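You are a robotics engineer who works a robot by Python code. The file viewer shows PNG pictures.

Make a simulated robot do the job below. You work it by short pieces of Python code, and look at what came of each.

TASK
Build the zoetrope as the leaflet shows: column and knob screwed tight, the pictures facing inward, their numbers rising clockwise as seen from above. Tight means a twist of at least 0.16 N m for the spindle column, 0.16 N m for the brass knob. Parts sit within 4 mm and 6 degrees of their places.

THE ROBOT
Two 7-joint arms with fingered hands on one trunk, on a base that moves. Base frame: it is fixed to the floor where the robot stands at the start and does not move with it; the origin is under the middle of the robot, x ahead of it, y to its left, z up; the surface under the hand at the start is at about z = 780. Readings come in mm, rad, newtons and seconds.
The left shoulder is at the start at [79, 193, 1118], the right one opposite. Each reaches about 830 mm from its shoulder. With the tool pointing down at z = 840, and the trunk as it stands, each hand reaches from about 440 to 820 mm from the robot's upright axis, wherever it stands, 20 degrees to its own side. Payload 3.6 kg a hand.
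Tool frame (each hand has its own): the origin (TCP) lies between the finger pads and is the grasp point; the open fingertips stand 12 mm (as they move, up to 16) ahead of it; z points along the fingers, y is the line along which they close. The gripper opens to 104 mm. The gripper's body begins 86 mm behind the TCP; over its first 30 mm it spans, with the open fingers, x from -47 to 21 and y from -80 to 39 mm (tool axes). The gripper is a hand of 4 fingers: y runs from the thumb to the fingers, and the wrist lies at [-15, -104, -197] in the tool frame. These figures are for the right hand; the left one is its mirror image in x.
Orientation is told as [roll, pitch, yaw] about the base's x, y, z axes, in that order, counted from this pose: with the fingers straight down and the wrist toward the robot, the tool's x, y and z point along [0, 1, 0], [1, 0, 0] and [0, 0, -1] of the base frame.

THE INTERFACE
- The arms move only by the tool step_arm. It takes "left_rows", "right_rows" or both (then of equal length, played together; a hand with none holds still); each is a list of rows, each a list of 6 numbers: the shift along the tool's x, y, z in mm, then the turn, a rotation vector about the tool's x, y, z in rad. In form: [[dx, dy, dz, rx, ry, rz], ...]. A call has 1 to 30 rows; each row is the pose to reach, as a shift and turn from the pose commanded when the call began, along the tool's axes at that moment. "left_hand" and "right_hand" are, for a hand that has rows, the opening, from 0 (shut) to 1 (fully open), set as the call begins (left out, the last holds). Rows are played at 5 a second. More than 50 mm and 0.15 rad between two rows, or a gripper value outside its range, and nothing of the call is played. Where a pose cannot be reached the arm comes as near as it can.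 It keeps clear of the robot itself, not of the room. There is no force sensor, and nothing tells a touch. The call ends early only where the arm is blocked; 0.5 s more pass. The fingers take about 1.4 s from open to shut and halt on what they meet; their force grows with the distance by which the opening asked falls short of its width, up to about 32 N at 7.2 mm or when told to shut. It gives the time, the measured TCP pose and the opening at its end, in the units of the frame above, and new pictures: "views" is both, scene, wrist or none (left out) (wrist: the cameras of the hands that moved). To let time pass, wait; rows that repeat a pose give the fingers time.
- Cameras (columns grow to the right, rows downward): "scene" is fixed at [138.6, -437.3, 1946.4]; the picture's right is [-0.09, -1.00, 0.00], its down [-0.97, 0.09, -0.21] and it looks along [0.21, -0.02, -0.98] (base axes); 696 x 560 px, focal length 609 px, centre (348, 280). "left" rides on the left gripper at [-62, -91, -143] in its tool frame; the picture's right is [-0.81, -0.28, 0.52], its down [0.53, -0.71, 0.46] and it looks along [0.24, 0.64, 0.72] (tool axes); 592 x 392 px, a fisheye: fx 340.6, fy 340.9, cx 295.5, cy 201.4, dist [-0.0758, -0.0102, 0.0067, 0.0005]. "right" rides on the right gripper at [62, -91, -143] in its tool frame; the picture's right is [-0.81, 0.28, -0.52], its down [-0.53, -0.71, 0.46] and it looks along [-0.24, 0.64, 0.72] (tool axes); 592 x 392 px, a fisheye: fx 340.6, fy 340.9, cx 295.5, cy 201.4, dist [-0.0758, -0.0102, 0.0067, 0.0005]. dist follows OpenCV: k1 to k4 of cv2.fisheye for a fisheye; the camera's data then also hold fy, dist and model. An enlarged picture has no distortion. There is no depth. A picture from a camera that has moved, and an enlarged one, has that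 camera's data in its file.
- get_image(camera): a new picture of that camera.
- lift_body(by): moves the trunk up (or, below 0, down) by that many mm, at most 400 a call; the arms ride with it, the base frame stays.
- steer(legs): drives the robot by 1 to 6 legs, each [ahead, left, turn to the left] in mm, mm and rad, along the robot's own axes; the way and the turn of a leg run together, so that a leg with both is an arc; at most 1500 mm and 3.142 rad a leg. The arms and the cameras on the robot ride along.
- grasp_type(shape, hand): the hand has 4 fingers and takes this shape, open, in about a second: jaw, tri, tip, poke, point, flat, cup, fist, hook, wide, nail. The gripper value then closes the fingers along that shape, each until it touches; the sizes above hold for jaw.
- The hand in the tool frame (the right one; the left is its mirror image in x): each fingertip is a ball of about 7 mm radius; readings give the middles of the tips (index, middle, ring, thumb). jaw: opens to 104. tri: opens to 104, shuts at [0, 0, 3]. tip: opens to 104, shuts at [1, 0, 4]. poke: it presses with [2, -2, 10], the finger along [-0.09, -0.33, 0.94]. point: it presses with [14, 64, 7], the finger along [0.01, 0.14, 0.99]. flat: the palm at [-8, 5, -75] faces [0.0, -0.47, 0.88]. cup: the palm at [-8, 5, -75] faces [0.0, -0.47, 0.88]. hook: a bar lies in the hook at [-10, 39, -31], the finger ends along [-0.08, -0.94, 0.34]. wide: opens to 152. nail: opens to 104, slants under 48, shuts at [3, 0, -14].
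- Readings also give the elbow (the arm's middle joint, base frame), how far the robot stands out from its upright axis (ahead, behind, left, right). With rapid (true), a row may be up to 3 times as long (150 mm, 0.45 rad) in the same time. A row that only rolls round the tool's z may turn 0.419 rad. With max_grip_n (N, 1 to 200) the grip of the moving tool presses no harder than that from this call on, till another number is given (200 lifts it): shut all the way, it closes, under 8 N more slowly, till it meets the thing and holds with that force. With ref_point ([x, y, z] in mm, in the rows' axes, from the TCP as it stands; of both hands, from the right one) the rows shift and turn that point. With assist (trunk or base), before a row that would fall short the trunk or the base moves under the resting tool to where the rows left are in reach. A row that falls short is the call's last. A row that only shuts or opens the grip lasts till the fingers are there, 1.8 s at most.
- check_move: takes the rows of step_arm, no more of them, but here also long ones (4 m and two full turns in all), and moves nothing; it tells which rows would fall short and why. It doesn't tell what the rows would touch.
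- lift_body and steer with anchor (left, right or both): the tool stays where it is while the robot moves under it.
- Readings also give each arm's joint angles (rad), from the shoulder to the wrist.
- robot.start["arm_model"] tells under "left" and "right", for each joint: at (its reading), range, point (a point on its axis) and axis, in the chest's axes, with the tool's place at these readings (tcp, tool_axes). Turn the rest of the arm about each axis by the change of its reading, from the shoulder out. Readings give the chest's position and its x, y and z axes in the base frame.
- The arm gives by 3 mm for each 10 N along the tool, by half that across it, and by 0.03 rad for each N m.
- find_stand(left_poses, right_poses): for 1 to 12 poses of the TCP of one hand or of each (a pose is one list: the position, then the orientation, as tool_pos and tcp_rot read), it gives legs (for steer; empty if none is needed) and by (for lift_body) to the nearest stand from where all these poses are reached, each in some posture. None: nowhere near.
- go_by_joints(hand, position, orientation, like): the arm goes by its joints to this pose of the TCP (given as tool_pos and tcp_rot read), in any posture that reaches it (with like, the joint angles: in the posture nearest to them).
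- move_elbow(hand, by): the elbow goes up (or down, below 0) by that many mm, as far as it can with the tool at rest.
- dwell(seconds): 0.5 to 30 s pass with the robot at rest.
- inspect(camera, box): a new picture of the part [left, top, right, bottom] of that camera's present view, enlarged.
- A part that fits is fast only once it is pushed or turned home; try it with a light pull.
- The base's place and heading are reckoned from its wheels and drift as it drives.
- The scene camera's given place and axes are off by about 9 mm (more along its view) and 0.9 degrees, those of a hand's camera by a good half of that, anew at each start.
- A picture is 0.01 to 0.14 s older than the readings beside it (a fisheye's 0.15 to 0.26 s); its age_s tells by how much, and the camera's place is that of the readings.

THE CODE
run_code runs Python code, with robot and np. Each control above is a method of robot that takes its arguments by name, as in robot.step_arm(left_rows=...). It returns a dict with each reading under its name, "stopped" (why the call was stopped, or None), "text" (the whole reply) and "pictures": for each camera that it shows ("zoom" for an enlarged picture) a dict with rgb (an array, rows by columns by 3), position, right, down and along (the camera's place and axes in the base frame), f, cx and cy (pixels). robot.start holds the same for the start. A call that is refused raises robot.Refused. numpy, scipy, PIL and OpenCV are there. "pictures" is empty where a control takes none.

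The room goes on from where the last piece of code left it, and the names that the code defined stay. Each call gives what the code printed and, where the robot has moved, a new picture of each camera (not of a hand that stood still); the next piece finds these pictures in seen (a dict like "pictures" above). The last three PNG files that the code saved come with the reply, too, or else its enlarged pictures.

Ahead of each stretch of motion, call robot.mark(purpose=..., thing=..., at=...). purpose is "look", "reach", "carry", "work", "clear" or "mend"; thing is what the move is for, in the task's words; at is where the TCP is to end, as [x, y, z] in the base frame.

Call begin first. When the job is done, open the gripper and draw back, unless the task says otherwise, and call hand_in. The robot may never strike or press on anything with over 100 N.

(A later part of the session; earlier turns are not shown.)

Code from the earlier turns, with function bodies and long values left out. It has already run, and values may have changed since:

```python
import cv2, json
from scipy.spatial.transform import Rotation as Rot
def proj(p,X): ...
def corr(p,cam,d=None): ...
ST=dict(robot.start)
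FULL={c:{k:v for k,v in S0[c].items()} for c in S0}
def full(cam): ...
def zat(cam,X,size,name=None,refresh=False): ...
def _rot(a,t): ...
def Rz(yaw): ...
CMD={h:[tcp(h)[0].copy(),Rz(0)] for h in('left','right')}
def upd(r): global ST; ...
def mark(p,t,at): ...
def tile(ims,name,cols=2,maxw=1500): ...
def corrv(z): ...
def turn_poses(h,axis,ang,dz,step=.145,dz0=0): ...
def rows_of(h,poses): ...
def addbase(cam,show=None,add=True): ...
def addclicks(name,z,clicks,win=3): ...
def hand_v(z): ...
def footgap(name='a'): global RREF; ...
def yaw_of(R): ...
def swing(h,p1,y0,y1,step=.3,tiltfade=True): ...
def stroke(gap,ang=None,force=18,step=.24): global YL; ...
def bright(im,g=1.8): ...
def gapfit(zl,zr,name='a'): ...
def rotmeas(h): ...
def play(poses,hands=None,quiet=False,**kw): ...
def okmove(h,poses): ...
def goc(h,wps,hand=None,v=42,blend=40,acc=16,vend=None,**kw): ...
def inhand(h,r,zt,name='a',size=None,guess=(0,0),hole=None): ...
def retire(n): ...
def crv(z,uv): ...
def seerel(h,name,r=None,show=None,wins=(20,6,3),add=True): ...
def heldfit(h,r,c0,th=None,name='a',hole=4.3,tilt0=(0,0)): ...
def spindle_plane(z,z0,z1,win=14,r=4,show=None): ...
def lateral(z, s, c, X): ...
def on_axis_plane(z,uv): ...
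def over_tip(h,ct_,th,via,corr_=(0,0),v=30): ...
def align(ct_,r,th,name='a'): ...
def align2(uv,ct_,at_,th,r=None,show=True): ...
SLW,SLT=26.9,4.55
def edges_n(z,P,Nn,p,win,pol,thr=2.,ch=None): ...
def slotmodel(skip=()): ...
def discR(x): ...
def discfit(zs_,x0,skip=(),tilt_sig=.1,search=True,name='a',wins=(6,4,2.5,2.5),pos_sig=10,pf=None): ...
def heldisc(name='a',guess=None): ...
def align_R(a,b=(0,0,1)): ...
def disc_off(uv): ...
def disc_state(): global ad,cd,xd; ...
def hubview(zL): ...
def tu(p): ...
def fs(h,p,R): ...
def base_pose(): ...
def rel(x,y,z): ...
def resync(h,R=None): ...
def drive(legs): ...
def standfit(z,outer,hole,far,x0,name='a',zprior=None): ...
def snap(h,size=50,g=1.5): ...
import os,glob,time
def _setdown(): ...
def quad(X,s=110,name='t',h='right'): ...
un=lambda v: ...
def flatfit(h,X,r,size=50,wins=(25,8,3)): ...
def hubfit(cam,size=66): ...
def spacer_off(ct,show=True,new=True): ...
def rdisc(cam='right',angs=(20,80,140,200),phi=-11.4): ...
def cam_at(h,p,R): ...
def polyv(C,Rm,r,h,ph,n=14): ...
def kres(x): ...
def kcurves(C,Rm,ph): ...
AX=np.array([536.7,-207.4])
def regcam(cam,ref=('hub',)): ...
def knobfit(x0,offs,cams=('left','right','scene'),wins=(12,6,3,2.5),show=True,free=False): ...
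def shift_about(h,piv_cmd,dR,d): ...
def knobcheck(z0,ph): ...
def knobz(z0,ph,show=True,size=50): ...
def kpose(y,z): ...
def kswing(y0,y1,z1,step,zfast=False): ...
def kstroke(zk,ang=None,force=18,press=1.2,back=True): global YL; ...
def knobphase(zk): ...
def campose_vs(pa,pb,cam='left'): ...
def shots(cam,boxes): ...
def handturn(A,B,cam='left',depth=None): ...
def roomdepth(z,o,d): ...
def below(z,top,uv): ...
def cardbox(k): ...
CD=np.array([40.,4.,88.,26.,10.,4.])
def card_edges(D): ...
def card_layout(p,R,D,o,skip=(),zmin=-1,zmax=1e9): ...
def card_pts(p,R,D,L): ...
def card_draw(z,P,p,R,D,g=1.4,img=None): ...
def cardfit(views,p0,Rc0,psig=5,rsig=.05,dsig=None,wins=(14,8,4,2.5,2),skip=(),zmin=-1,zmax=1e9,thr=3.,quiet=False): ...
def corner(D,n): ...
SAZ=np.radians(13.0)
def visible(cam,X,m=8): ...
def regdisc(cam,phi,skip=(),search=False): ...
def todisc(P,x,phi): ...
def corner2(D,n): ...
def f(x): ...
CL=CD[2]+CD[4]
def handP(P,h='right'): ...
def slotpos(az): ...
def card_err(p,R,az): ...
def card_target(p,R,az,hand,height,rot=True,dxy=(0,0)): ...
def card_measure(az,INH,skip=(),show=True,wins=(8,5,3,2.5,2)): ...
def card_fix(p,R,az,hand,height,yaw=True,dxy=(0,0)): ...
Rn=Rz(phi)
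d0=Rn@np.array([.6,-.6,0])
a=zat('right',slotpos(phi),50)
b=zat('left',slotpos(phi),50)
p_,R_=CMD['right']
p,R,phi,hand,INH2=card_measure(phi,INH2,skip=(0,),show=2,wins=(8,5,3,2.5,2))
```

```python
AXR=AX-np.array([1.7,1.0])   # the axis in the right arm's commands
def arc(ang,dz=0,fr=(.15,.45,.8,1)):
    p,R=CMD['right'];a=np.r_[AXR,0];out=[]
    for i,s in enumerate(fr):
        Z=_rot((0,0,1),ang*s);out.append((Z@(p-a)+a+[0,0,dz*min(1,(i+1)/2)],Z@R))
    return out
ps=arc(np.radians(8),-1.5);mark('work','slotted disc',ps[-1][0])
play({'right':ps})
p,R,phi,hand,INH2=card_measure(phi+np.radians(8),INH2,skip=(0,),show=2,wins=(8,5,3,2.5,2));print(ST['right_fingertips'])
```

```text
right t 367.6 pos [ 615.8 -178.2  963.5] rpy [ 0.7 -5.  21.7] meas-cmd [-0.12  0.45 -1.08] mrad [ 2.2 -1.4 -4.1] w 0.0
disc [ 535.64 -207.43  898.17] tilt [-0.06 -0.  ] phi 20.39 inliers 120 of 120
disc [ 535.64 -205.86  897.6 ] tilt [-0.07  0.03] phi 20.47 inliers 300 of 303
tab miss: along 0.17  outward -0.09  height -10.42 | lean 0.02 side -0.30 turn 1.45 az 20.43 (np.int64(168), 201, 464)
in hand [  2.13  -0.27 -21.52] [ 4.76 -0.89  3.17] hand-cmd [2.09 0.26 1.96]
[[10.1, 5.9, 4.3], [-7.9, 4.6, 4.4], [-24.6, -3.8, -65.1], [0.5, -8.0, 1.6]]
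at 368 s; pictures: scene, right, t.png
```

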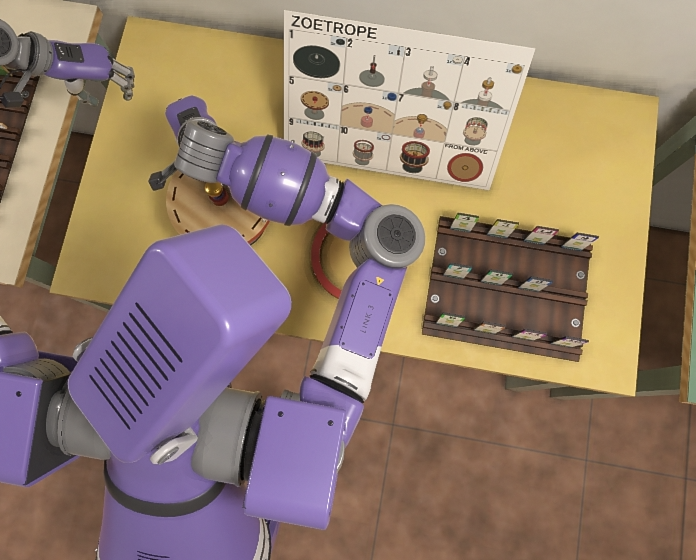

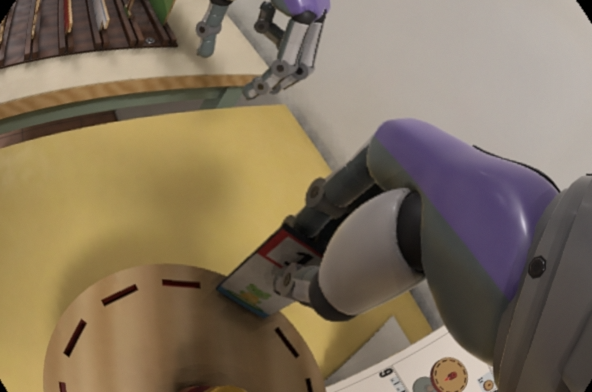

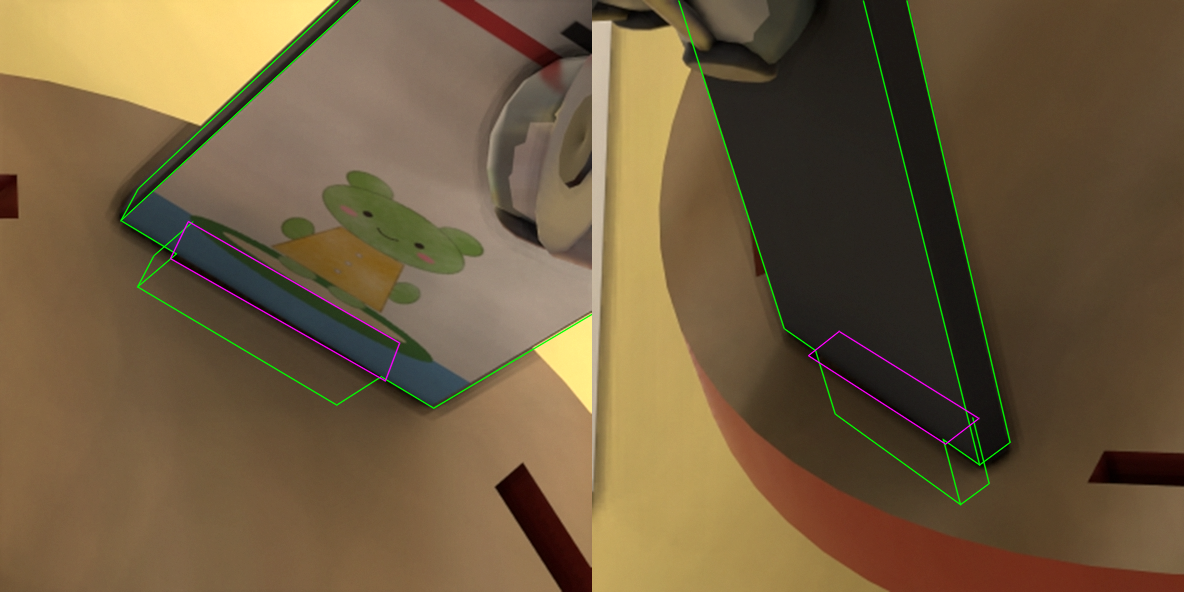

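```python
ang=SAZ+np.radians(30)-phi
ps=arc(ang,0,fr=(.12,.38,.68,.9,1));mark('work','slotted disc',ps[-1][0])
play({'right':ps},quiet=True)
p_,R_=CMD['right'];mark('work','card 1',p_+[0,0,4])
play({'right':[(p_+[0,0,2],R_),(p_+[0,0,3.5],R_),(p_+[0,0,4],R_),(p_+[0,0,4],R_)]})
p,R,phi,hand,INH2=card_measure(phi+ang,INH2,skip=(0,),show=2,wins=(8,5,3,2.5,2));print(ST['right_fingertips'])
```

```text
right t 370.2 pos [ 598.6 -150.4  969.5] rpy [ 0.6 -4.9 44.4] meas-cmd [ 0.3  -0.52  0.92] mrad [ 0.5  0.3 -1.1] w 0.0
disc [ 536.6  -206.34  899.76] tilt [ 0.63 -0.56] phi 43.46 inliers 121 of 121
disc [ 535.85 -206.02  897.84] tilt [ 0.68 -0.47] phi 43.42 inliers 360 of 368
tab miss: along 0.47  outward -0.02  height -7.56 | lean 0.28 side -0.39 turn 1.38 az 43.44 (np.int64(187), 223, 540)
in hand [  2.22  -0.47 -21.27] [ 4.15 -0.63  2.92] hand-cmd [2.02 1.38 1.05]
[[10.1, 5.9, 4.3], [-7.9, 4.6, 4.4], [-24.6, -3.8, -65.1], [0.5, -8.0, 1.6]]
at 370 s; pictures: scene, right, t.png
```

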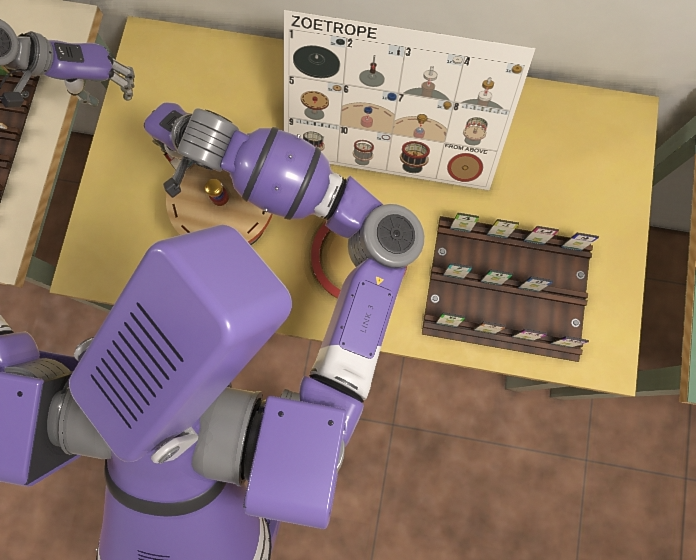

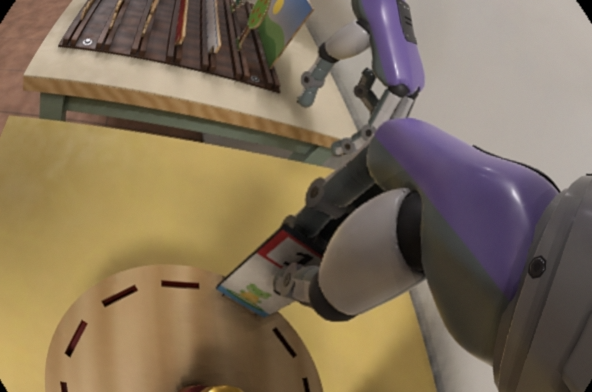

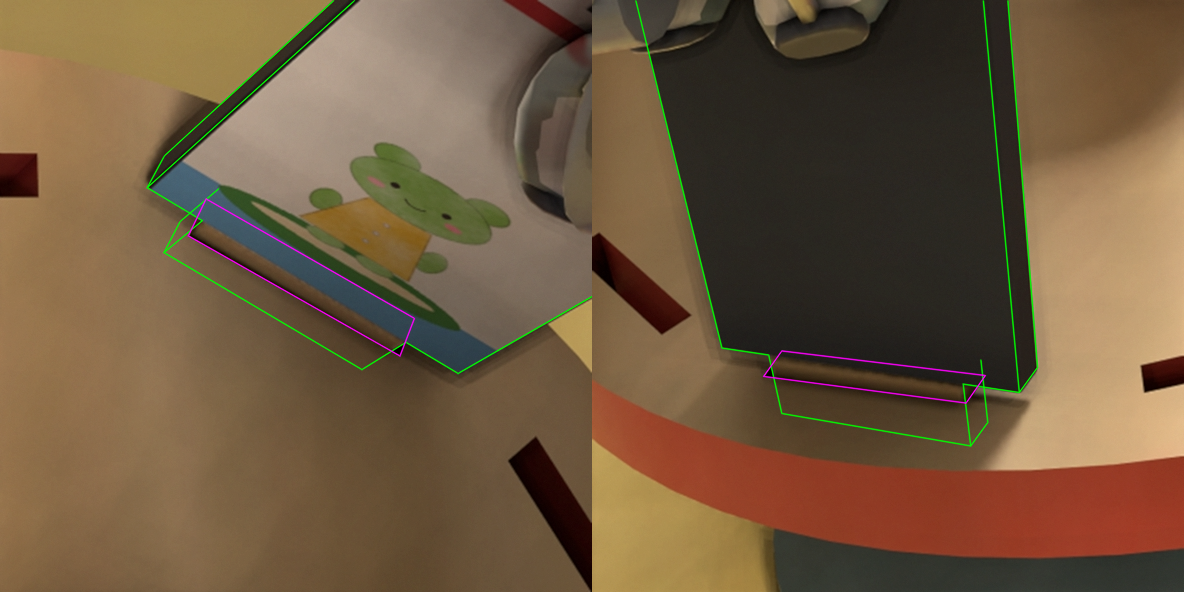

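```python
p_,R_=CMD['right'];ZN=p_[2]-4.15;mark('work','card 1',np.r_[p_[:2],ZN-6])
play({'right':[(np.r_[p_[:2],ZN+d],R_) for d in(2,-1,-4,-6,-6,-6)]},max_grip_n=26)
p,R,phi,hand,INH2=card_measure(phi,INH2,skip=(0,),show=2,wins=(8,5,3,2.5,2));print(ST['right_fingertips'])
```

```text
right t 371.9 pos [ 600.2 -150.7  961.9] rpy [ 0.5 -5.2 44.3] meas-cmd [ 1.9  -0.82  3.47] mrad [ 1.9 -5.4 -3.3] w 0.0
disc [ 537.37 -207.58  898.65] tilt [-0.74  1.07] phi 43.13 inliers 121 of 121
disc [ 536.   -205.94  897.84] tilt [-0.86  1.08] phi 43.12 inliers 338 of 347
tab miss: along 0.59  outward 0.30  height -10.36 | lean -1.88 side 0.15 turn 0.86 az 43.12 (np.int64(149), 170, 452)
in hand [  1.81  -0.43 -22.3 ] [ 4.28 -0.06  2.75] hand-cmd [ 0.72 -1.01  7.43]
[[11.1, 4.0, 4.0], [-7.9, 4.6, 4.4], [-24.6, -3.8, -65.1], [0.5, -8.0, 1.6]]
at 372 s; pictures: scene, right, t.png
```

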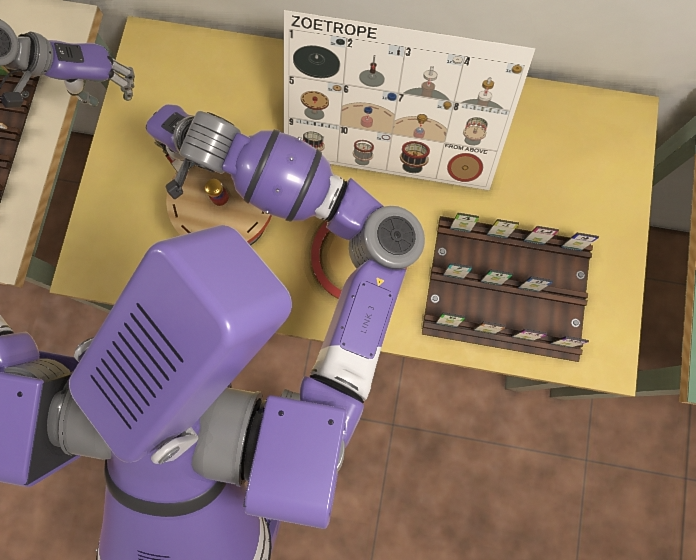

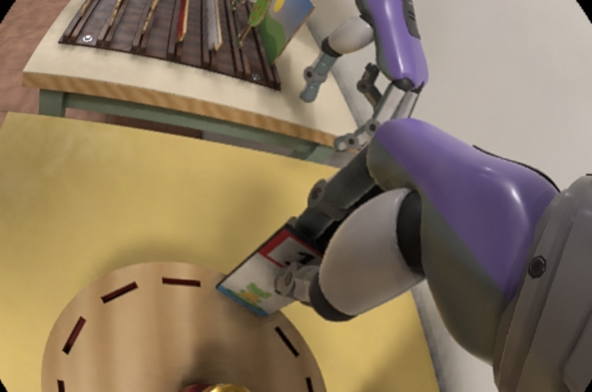

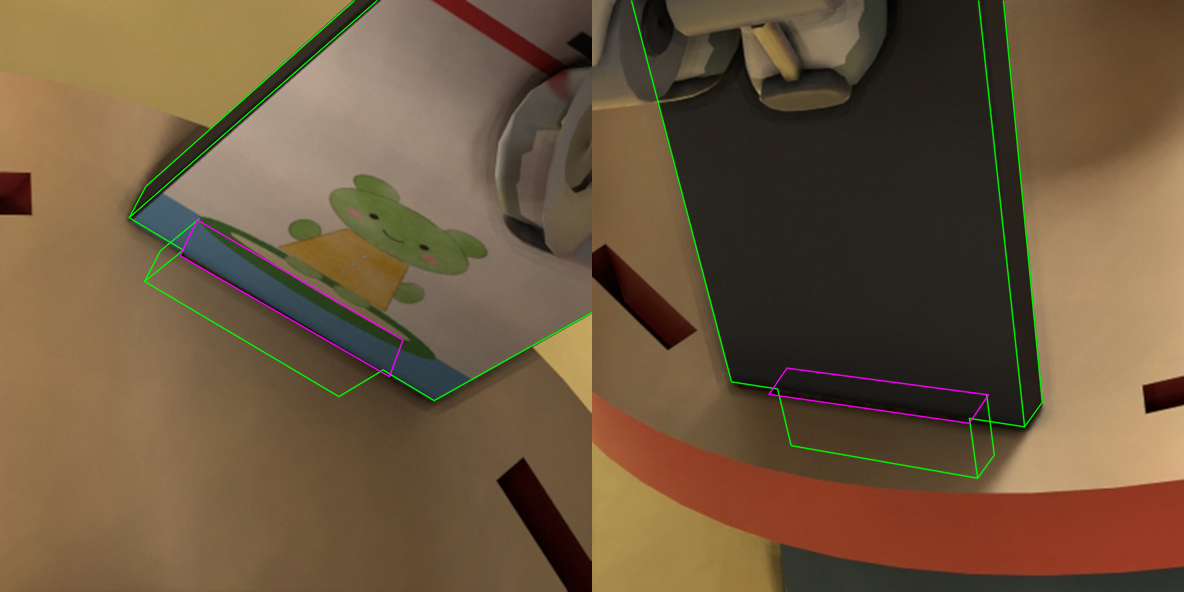

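```python
p_,R_=CMD['right'];mark('work','card 1',np.r_[p_[:2],ZN+3])
play({'right':[(np.r_[p_[:2],ZN+d],R_) for d in(-2,1,2.5,3,3)]})
p,R,phi,hand,INH2=card_measure(phi,INH2,skip=(0,),show=2,wins=(8,5,3,2.5,2));print(ST['right_fingertips'])
```

```text
right t 373.0 pos [ 598.4 -149.8  966.7] rpy [ 0.6 -4.9 44.4] meas-cmd [ 0.1   0.08 -0.73] mrad [ 1.2 -0.4 -1.1] w 0.0
disc [ 537.06 -206.57  898.78] tilt [-0.01 -0.09] phi 44.84 inliers 121 of 121
disc [ 535.72 -206.24  897.69] tilt [ 0.08 -0.09] phi 44.82 inliers 347 of 371
tab miss: along 0.63  outward 0.01  height -8.18 | lean -0.08 side 1.32 turn 1.30 az 44.83 (np.int64(203), 230, 540)
in hand [  0.79  -0.11 -21.73] [4.51 0.95 1.48] hand-cmd [1.01 1.41 1.1 ]
[[10.6, 5.1, 3.7], [-8.1, 4.7, 3.9], [-24.6, -3.8, -65.1], [-0.2, -8.3, 1.9]]
at 373 s; pictures: scene, right, t.png
```

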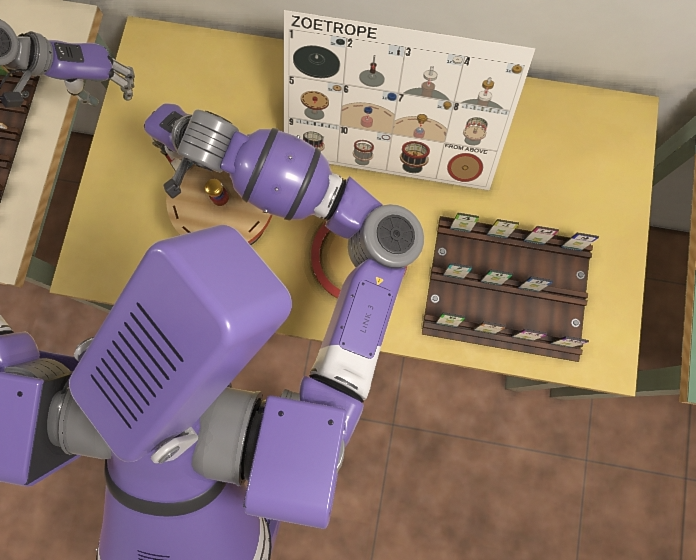

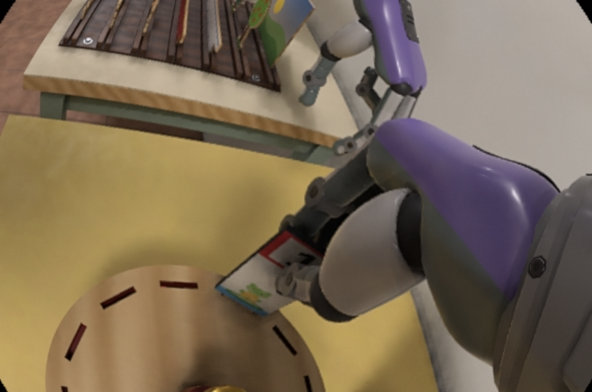

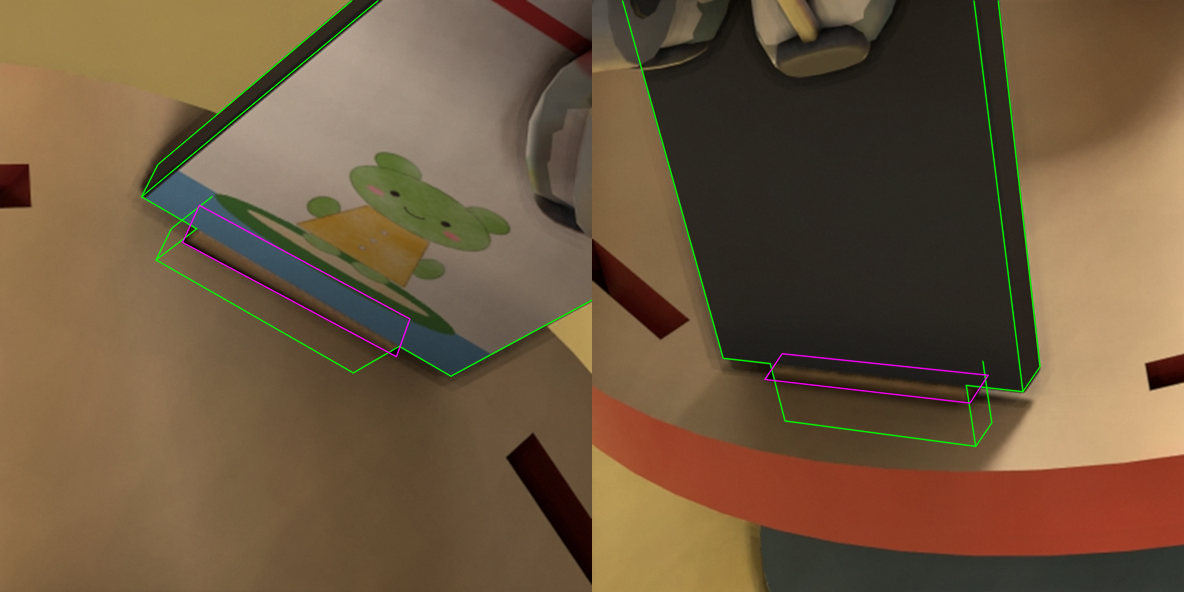

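```python
T=card_target(p,R,phi,hand,1.5);p_,R_=CMD['right'];print(T[0]-p_)
mark('work','card 1',T[0])
mid=lambda s,sz:(p_+(T[0]-p_)*[s,s,sz],Rot.from_rotvec(Rot.from_matrix(T[1]@R_.T).as_rotvec()*s).as_matrix()@R_)
play({'right':[mid(.1,.25),mid(.4,.6),mid(.8,.9),T,T]})
p,R,phi,hand,INH=card_measure(phi,INH2,skip=(0,),show=2)
```

```text
[-0.76  0.96  9.73]
right t 374.6 pos [ 599.  -148.6  975.2] rpy [-0.7 -4.6 45.6] meas-cmd [ 1.46  0.31 -1.96] mrad [-1.3  2.1 -5.8] w 0.0
disc [ 535.27 -207.31  899.2 ] tilt [0.03 0.02] phi 44.43 inliers 121 of 121
disc [ 536.22 -206.08  897.55] tilt [0.03 0.01] phi 44.51 inliers 358 of 379
tab miss: along 0.19  outward 1.30  height 3.40 | lean -0.52 side 0.53 turn -1.27 az 44.47 (np.int64(134), 165, 700)
in hand [  0.43   0.03 -22.96] [3.91 1.49 0.25] hand-cmd [1.9  0.97 1.75]
at 375 s; pictures: scene, right, t.png
```

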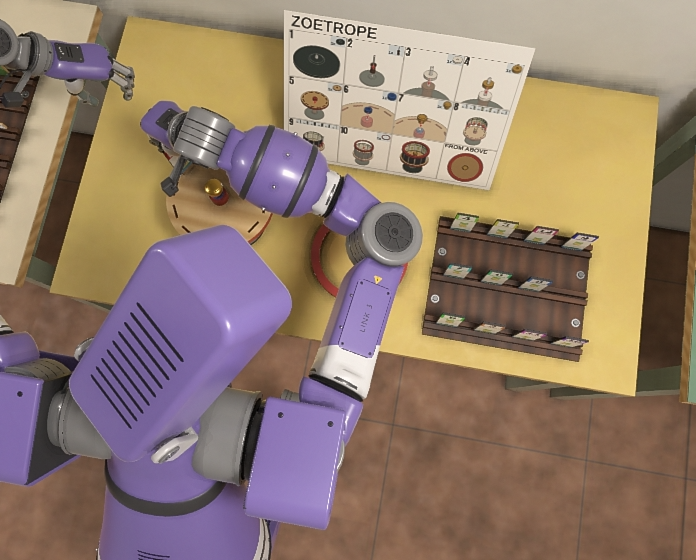

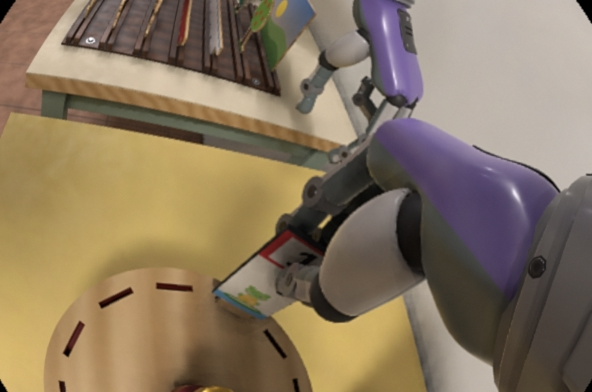

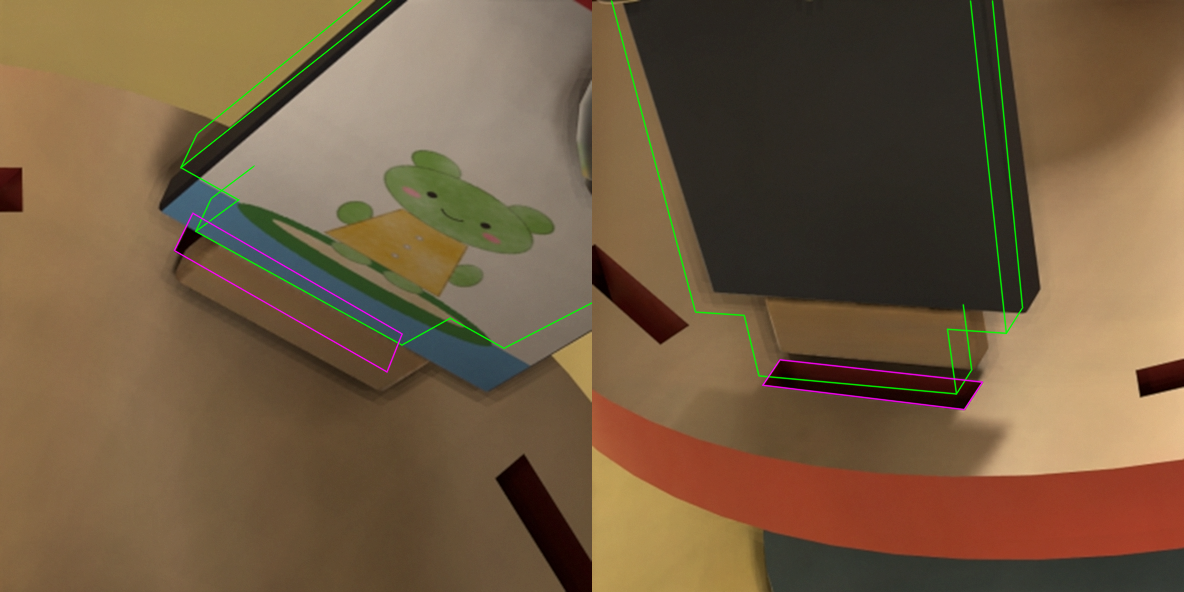

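```python
def gradimg(z,s=2.):
    k='_gr%g'%s
    if k not in z:
        im=np.log(z['rgb'].astype(np.float32)+12);z[k]=(cv2.Sobel(cv2.GaussianBlur(im,(0,0),s),cv2.CV_32F,1,0),cv2.Sobel(cv2.GaussianBlur(im,(0,0),s),cv2.CV_32F,0,1))
    return z[k]
def card_score(V,LL,p,R,s=2.):
    tot=0
    for (z,P),L in zip(V,LL):
        X,(N,T)=card_pts(p,R,CD,L);uv=proj(P,X);t=proj(P,X+T*.1)-uv;t/=np.linalg.norm(t,axis=1)[:,None]
        gx,gy=gradimg(z,s);H,W=gx.shape[:2];ok=(uv[:,0]>2)&(uv[:,0]<W-3)&(uv[:,1]>2)&(uv[:,1]<H-3);i,j=np.round(uv[ok,1]).astype(int),np.round(uv[ok,0]).astype(int)
        g=np.linalg.norm(-gx[i,j]*t[ok,1:2]+gy[i,j]*t[ok,0:1],axis=1);tot+=np.minimum(g,.8).sum()
    return tot
def card_search(V,p,R,hand,rng=(7,3,2.5,4),zmax=1e9):
    LL=[card_layout(p,R,CD,P['position'],zmax=zmax) for z,P in V];piv=hand[0]+hand[1]@[0,-2,3]
    def pose(v):
        dR=hand[1]@Rot.from_rotvec(np.radians([v[0],v[1],v[5]])).as_matrix()@hand[1].T
        return piv+dR@(p-piv)+hand[1]@[v[2],v[4],v[3]],dR@R
    from scipy.optimize import minimize
    C=[]
    for a in np.arange(-rng[0],rng[0]+.01,.5):
        for dx in np.arange(-rng[2],rng[2]+.01,1.25):
            for dz in np.arange(-rng[3],rng[3]+.01,2):
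                v=np.array([a,0,dx,dz,0,0]);C.append((card_score(V,LL,*pose(v),s=3.),v))
    C.sort(key=lambda c:-c[0]);best=None
    for sc,v in C[:5]:
        r=minimize(lambda v:-card_score(V,LL,*pose(v),s=2.),v,method='Nelder-Mead',options=dict(initial_simplex=np.r_[[v],v+np.diag([.4,.6,.7,1,.6,1.])],maxfev=220,xatol=.03,fatol=.05))
        if best is None or r.fun<best.fun: best=r
    return pose(best.x)
def card_measure(az,INH,skip=(),show=True,wins=(3,2.5,2),search=(7,3,2.5,4),new=True):
    for c_ in('right','left'): full(c_)
    xr=regdisc('right',az,skip);xl=regdisc('left',az,skip);phi=(xr[5]+xl[5])/2;XD={'right':xr,'left':xl}
    hand=handP(todisc(corr(FULL['right'],'right'),xr,phi));p=hand[0]+hand[1]@INH[0];R=hand[1]@INH[1];S=slotpos(phi)
    tb=p+R@[0,0,CL-5];tb=(tb+S)/2 if tb[2]<925 else tb
    Z=[zat('right',p+R@[0,0,48],110),zat('right',tb,58),zat('left',S+[0,0,45],110),zat('left',tb,58)]
    V=[(z,todisc(corr(z,z['cam']),XD[z['cam']],phi)) for z in Z]
    hgt=(p+R@[0,0,CL])[2]-898;zmax=CL+min(0,hgt-1)+.01
    if search: p,R=card_search(V,p,R,hand,search,zmax)
    p,R,D=cardfit(V,p,R,psig=2,rsig=.03,wins=wins,thr=2,zmax=zmax)
    if show:
        ims=[]
        for z,P in V:
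            im=card_draw(z,P,p,R,D,g=1.3);Q=S+np.array([(i*SLW/2,j*SLT/2,0) for i,j in((1,1),(1,-1),(-1,-1),(-1,1))])@Rz(phi).T
            cv2.polylines(im,[np.int32(np.round(proj(P,Q)*16))],True,(255,0,255),1,cv2.LINE_AA,4);ims.append(im)
        tile(ims if show is True else [ims[1],ims[3]],'t')
    card_err(p,R,phi);I2=(hand[1].T@(p-hand[0]),hand[1].T@R);print('in hand',I2[0],np.degrees(Rot.from_matrix(I2[1]).as_rotvec()),'hand-cmd',hand[0]-CMD['right'][0])
    return p,R,phi,hand,I2
t0_=time.time();p,R,phi,hand,INH=card_measure(phi,INH2,skip=(0,),show=True);print(time.time()-t0_,ST['right_fingertips'])
```

```text
disc [ 535.27 -207.32  899.18] tilt [0.01 0.02] phi 44.42 inliers 119 of 119
disc [ 536.19 -206.11  897.47] tilt [0.01 0.04] phi 44.53 inliers 354 of 376
tab miss: along 0.02  outward -3.82  height 2.42 | lean 2.88 side 0.45 turn -0.91 az 44.48 (np.int64(313), 350, 700)
in hand [  0.44   0.78 -21.76] [7.32 1.43 0.6 ] hand-cmd [1.87 0.97 1.79]
26.10826802253723 [[10.6, 5.1, 3.7], [-9.2, 5.4, 4.3], [-24.6, -3.8, -65.1], [-0.2, -8.3, 1.9]]
at 375 s; pictures: t.png
```

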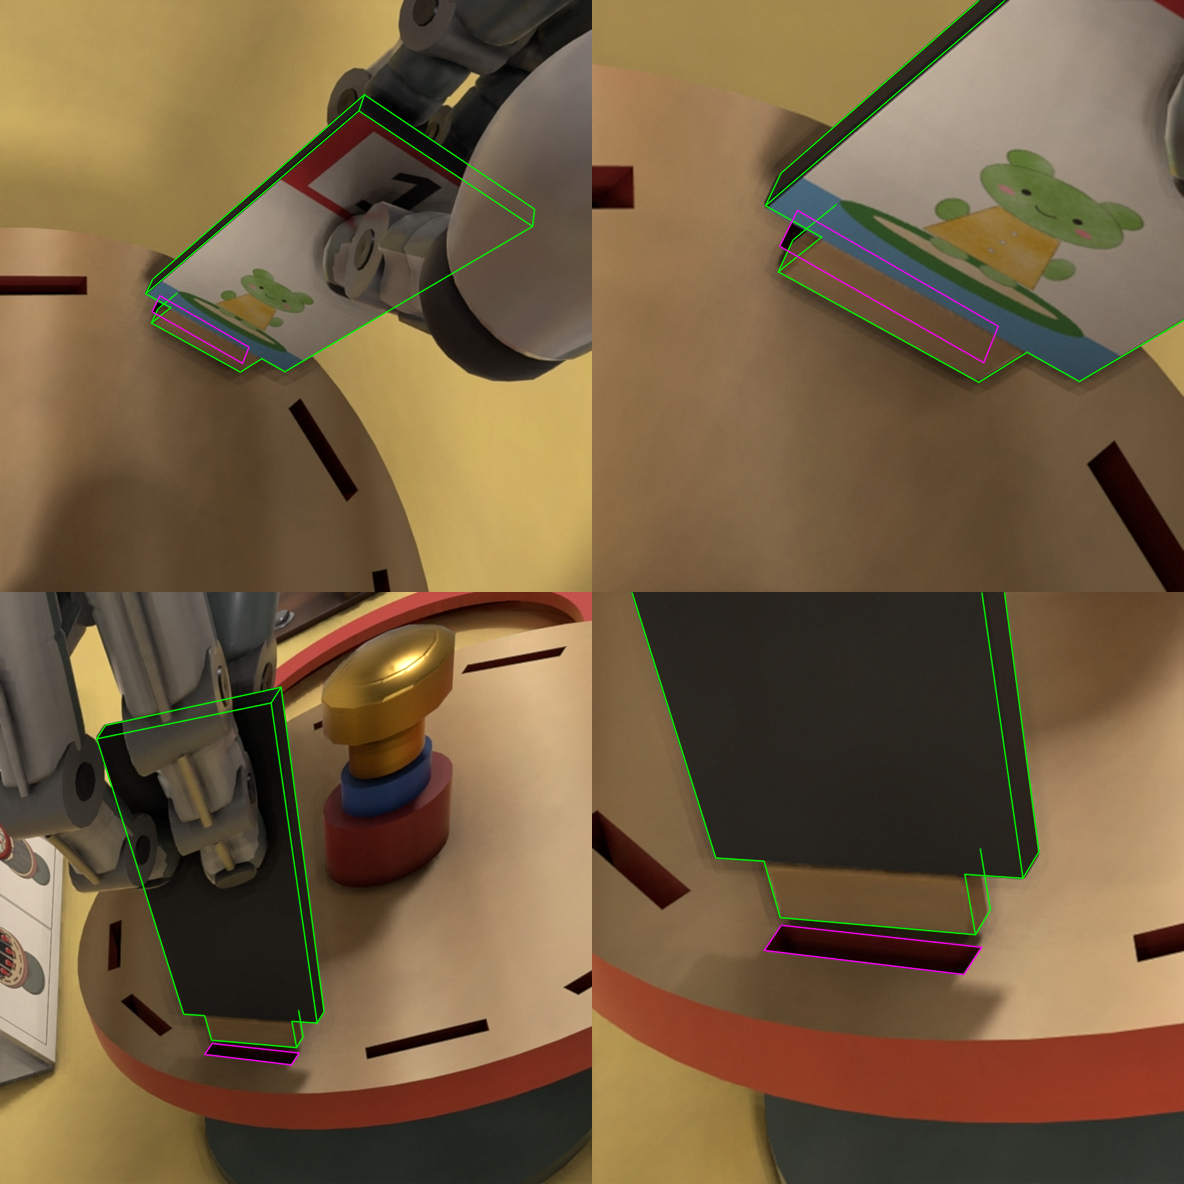

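```python
def glide(T,fr=((.35,.2),(.75,.6),(.95,.9),(1,1)),hold=1,**kw):
    p_,R_=CMD['right'];rv=Rot.from_matrix(T[1]@R_.T).as_rotvec()
    ps=[(p_+(T[0]-p_)*[s,s,sz],Rot.from_rotvec(rv*s).as_matrix()@R_) for s,sz in fr]+[T]*hold
    return play({'right':ps},**kw)
T=card_target(p,R,phi,hand,2.2);mark('work','card 1',T[0]);glide(T)
p,R,phi,hand,INH=card_measure(phi,INH,skip=(0,),show=2,search=(2,1,1.25,2))
```

```text
right t 375.9 pos [ 597.9 -148.3  975.6] rpy [-1.  -7.4 44.7] meas-cmd [ 0.84  0.34 -1.55] mrad [-0.8  5.6 -4.5] w 0.0
disc [ 536.1  -207.52  898.38] tilt [-0.08 -0.02] phi 44.58 inliers 122 of 122
disc [ 536.18 -206.11  897.51] tilt [0.   0.04] phi 44.51 inliers 372 of 387
tab miss: along -1.88  outward -2.39  height 2.02 | lean 1.45 side -1.83 turn 6.84 az 44.55 (np.int64(307), 344, 700)
in hand [  1.13   2.02 -21.62] [ 8.65 -0.79  7.38] hand-cmd [0.79 0.67 1.52]
at 376 s; pictures: scene, t.png
```

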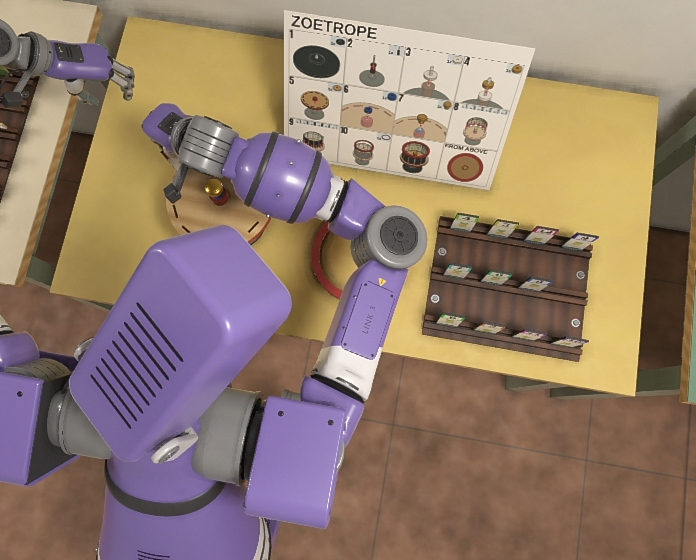

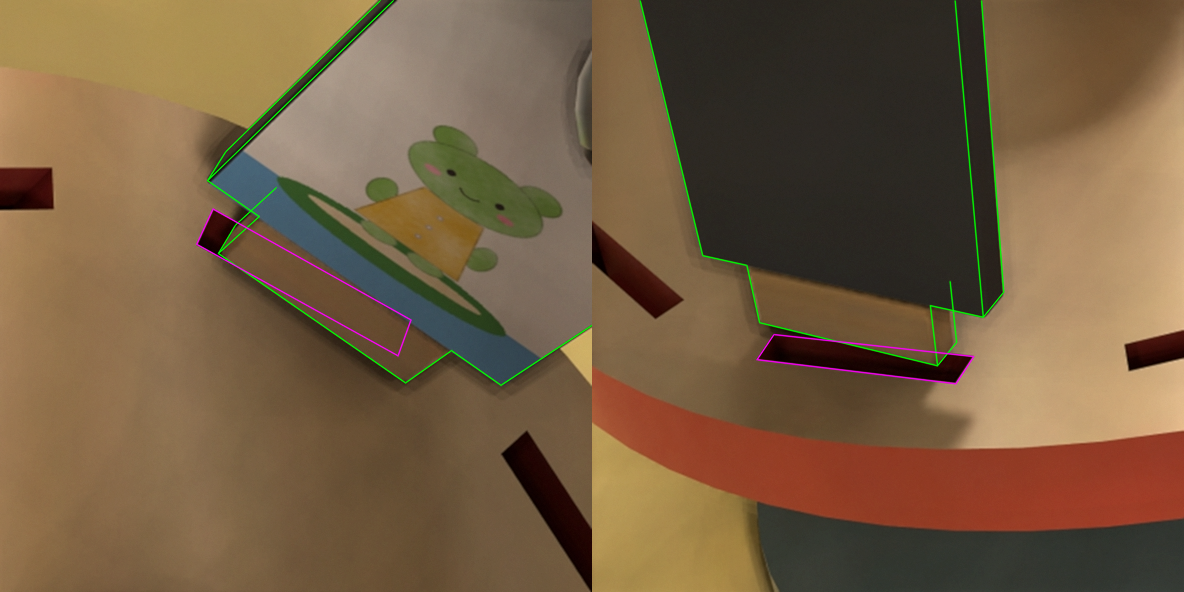

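```python
print(ST['right_fingertips'])
T=card_target(p,R,phi,hand,2.2);mark('work','card 1',T[0]);glide(T,max_grip_n=20);print(ST['right_fingertips'])
p,R,phi,hand,INH=card_measure(phi,INH,skip=(0,),show=2,search=(3,1,2.5,2))
```

```text
[[7.4, 6.3, 3.8], [-8.8, 3.6, 4.6], [-24.6, -3.8, -65.1], [1.4, -8.3, 2.0]]
right t 377.4 pos [ 597.7 -150.1  977.4] rpy [ 0.4 -9.4 51.3] meas-cmd [ 0.14 -1.48  0.  ] mrad [ 1.2 -3.6 -5.1] w 0.0
[[8.2, 4.0, 5.1], [-7.1, 4.2, 4.1], [-24.6, -3.8, -65.1], [0.5, -8.2, 1.9]]
disc [ 536.19 -206.62  897.65] tilt [ 0.05 -0.01] phi 44.58 inliers 122 of 122
disc [ 536.17 -206.1   897.48] tilt [-0.02  0.05] phi 44.52 inliers 364 of 381
tab miss: along -2.46  outward 3.67  height 2.49 | lean -4.05 side -1.51 turn -7.39 az 44.55 (np.int64(281), 333, 700)
in hand [  1.98  -0.87 -21.42] [ 5.19 -1.8  -0.13] hand-cmd [ 1.01 -0.23  2.2 ]
at 377 s; pictures: scene, right, t.png
```

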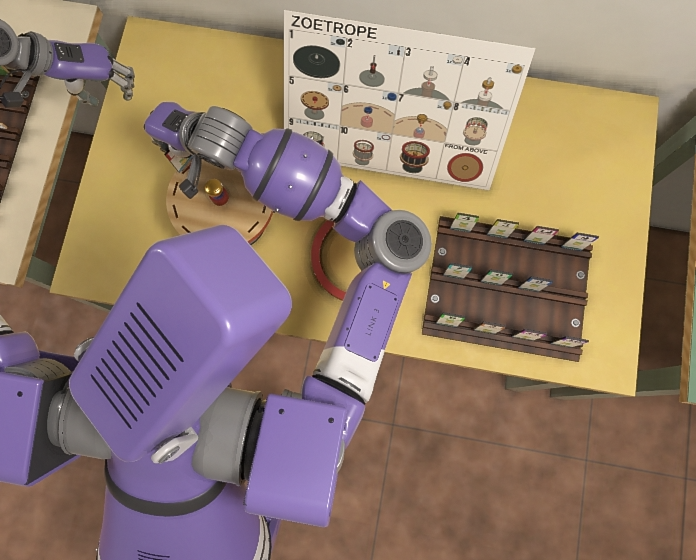

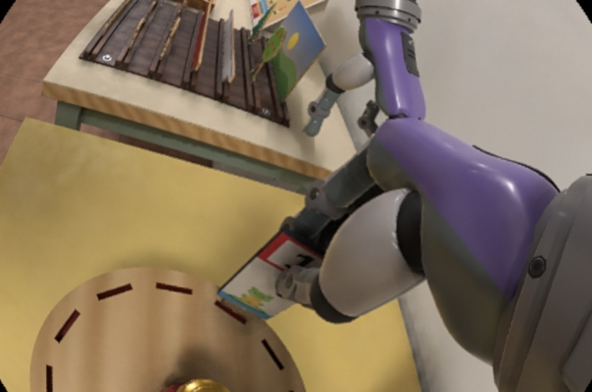

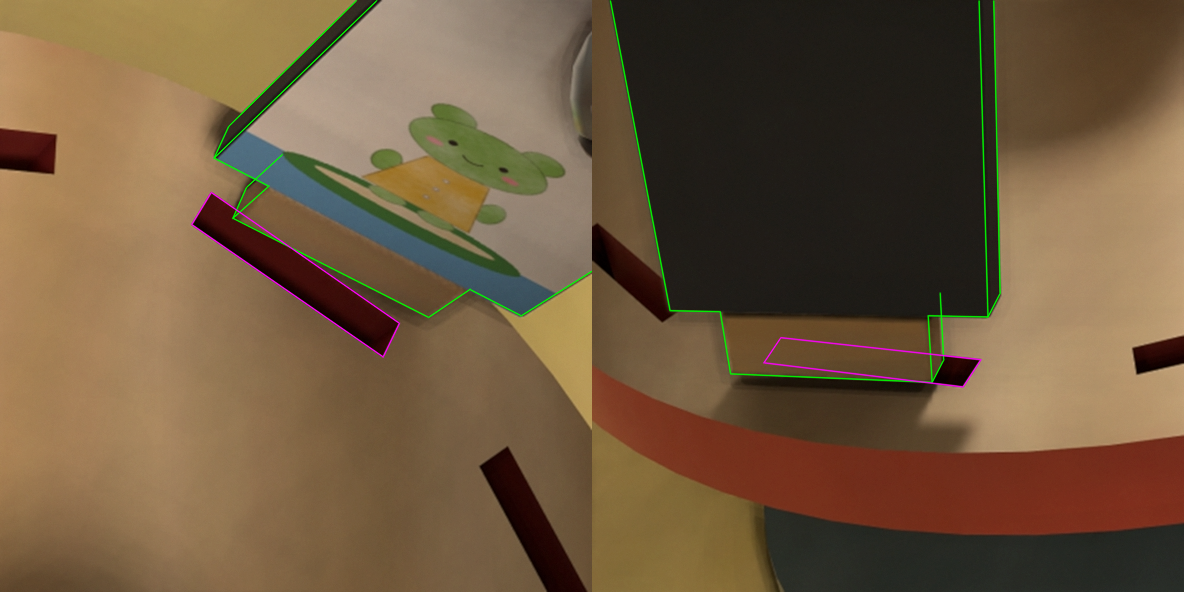

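```python
T=card_target(p,R,phi,hand,2.2);mark('work','card 1',T[0]);glide(T);print(ST['right_fingertips'])
p,R,phi,hand,INH=card_measure(phi,INH,skip=(0,),show=2,search=(3,1,2.5,2))
```

```text
right t 378.8 pos [ 599.2 -146.9  977. ] rpy [ 2.1 -5.4 43.7] meas-cmd [ 0.55  0.13 -0.1 ] mrad [-0.4 -3.4 -5.1] w 0.0
[[10.1, 3.6, 4.2], [-8.6, 4.1, 4.3], [-24.6, -3.8, -65.1], [0.5, -8.2, 1.9]]
disc [ 536.11 -206.61  899.01] tilt [ 0.05 -0.04] phi 44.48 inliers 119 of 119
disc [ 536.14 -206.08  897.6 ] tilt [-0.    0.03] phi 44.52 inliers 355 of 367
tab miss: along 4.00  outward -1.17  height 2.28 | lean 1.43 side 2.42 turn -1.09 az 44.50 (np.int64(299), 339, 700)
in hand [  1.03  -0.21 -21.26] [ 6.61  0.74 -1.04] hand-cmd [1.07 0.7  2.28]
at 379 s; pictures: scene, right, t.png
```

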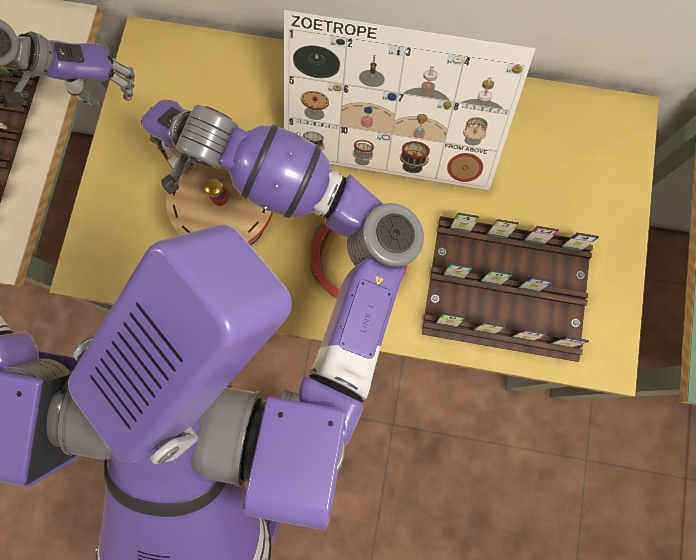

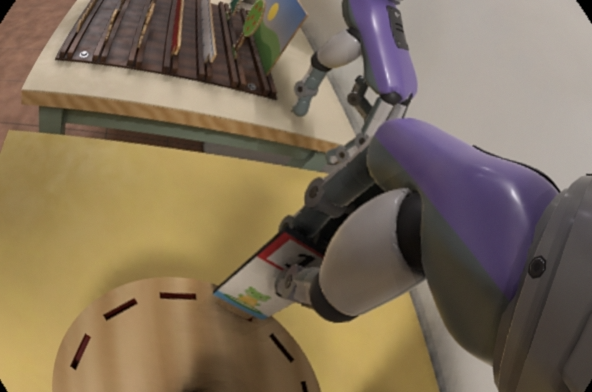

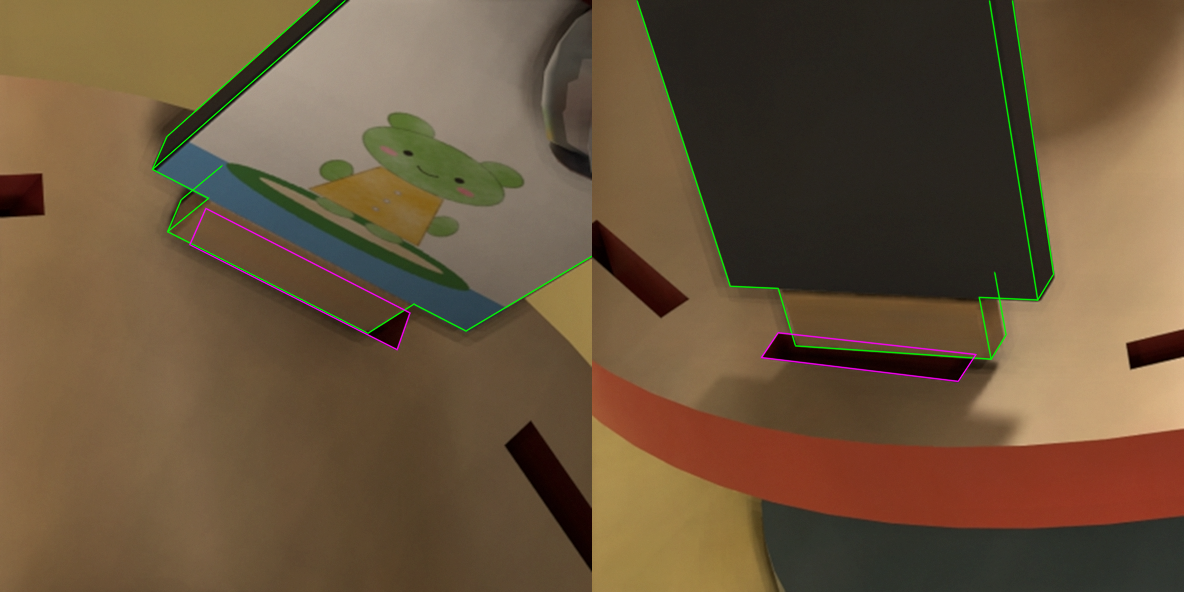

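```python
def inhand(INH,search=(3,1,2.5,2)):
    full('right');P0=corr(FULL['right'],'right');hand=handP(P0);p=hand[0]+hand[1]@INH[0];R=hand[1]@INH[1]
    Z=[zat('right',p+R@[0,0,48],110),zat('right',p+R@[0,0,CL-6],58)];V=[(z,corr(z,'right')) for z in Z]
    if search: p,R=card_search(V,p,R,hand,search)
    p,R,D=cardfit(V,p,R,psig=.5,rsig=.03,wins=(3,2.5,2),thr=2)
    I2=(hand[1].T@(p-hand[0]),hand[1].T@R);print('in hand',I2[0],np.degrees(Rot.from_matrix(I2[1]).as_rotvec()),'tab',I2[0]+I2[1]@[0,0,CL],cardfit.q,ST['right_fingertips'][:2],ST['right_fingertips'][3]);return I2
I1=inhand(INH,None)
for _ in range(2):
    upd(robot.dwell(seconds=.6));I1=inhand(I1)
```

```text
in hand [  1.19  -0.58 -21.94] [ 6.52  0.71 -1.25] tab [  2.31 -11.98  77.8 ] (np.int64(167), 179, 350) [[10.1, 3.6, 4.2], [-8.6, 4.1, 4.3]] [0.5, -8.2, 1.9]
in hand [  1.3   -0.8  -22.08] [ 6.34  0.53 -0.8 ] tab [  2.15 -11.89  77.7 ] (np.int64(163), 178, 350) [[10.1, 3.6, 4.2], [-11.0, 3.8, 4.2]] [0.5, -8.2, 1.9]
in hand [  1.06  -0.8  -22.24] [ 6.31  0.2  -1.22] tab [  1.29 -11.84  77.55] (np.int64(167), 187, 350) [[10.1, 3.6, 4.2], [-9.6, 3.9, 3.7]] [0.5, -8.2, 1.9]
at 380 s; pictures: scene, 1404_zoom.png, 1407_zoom.png, 1408_zoom.png
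```

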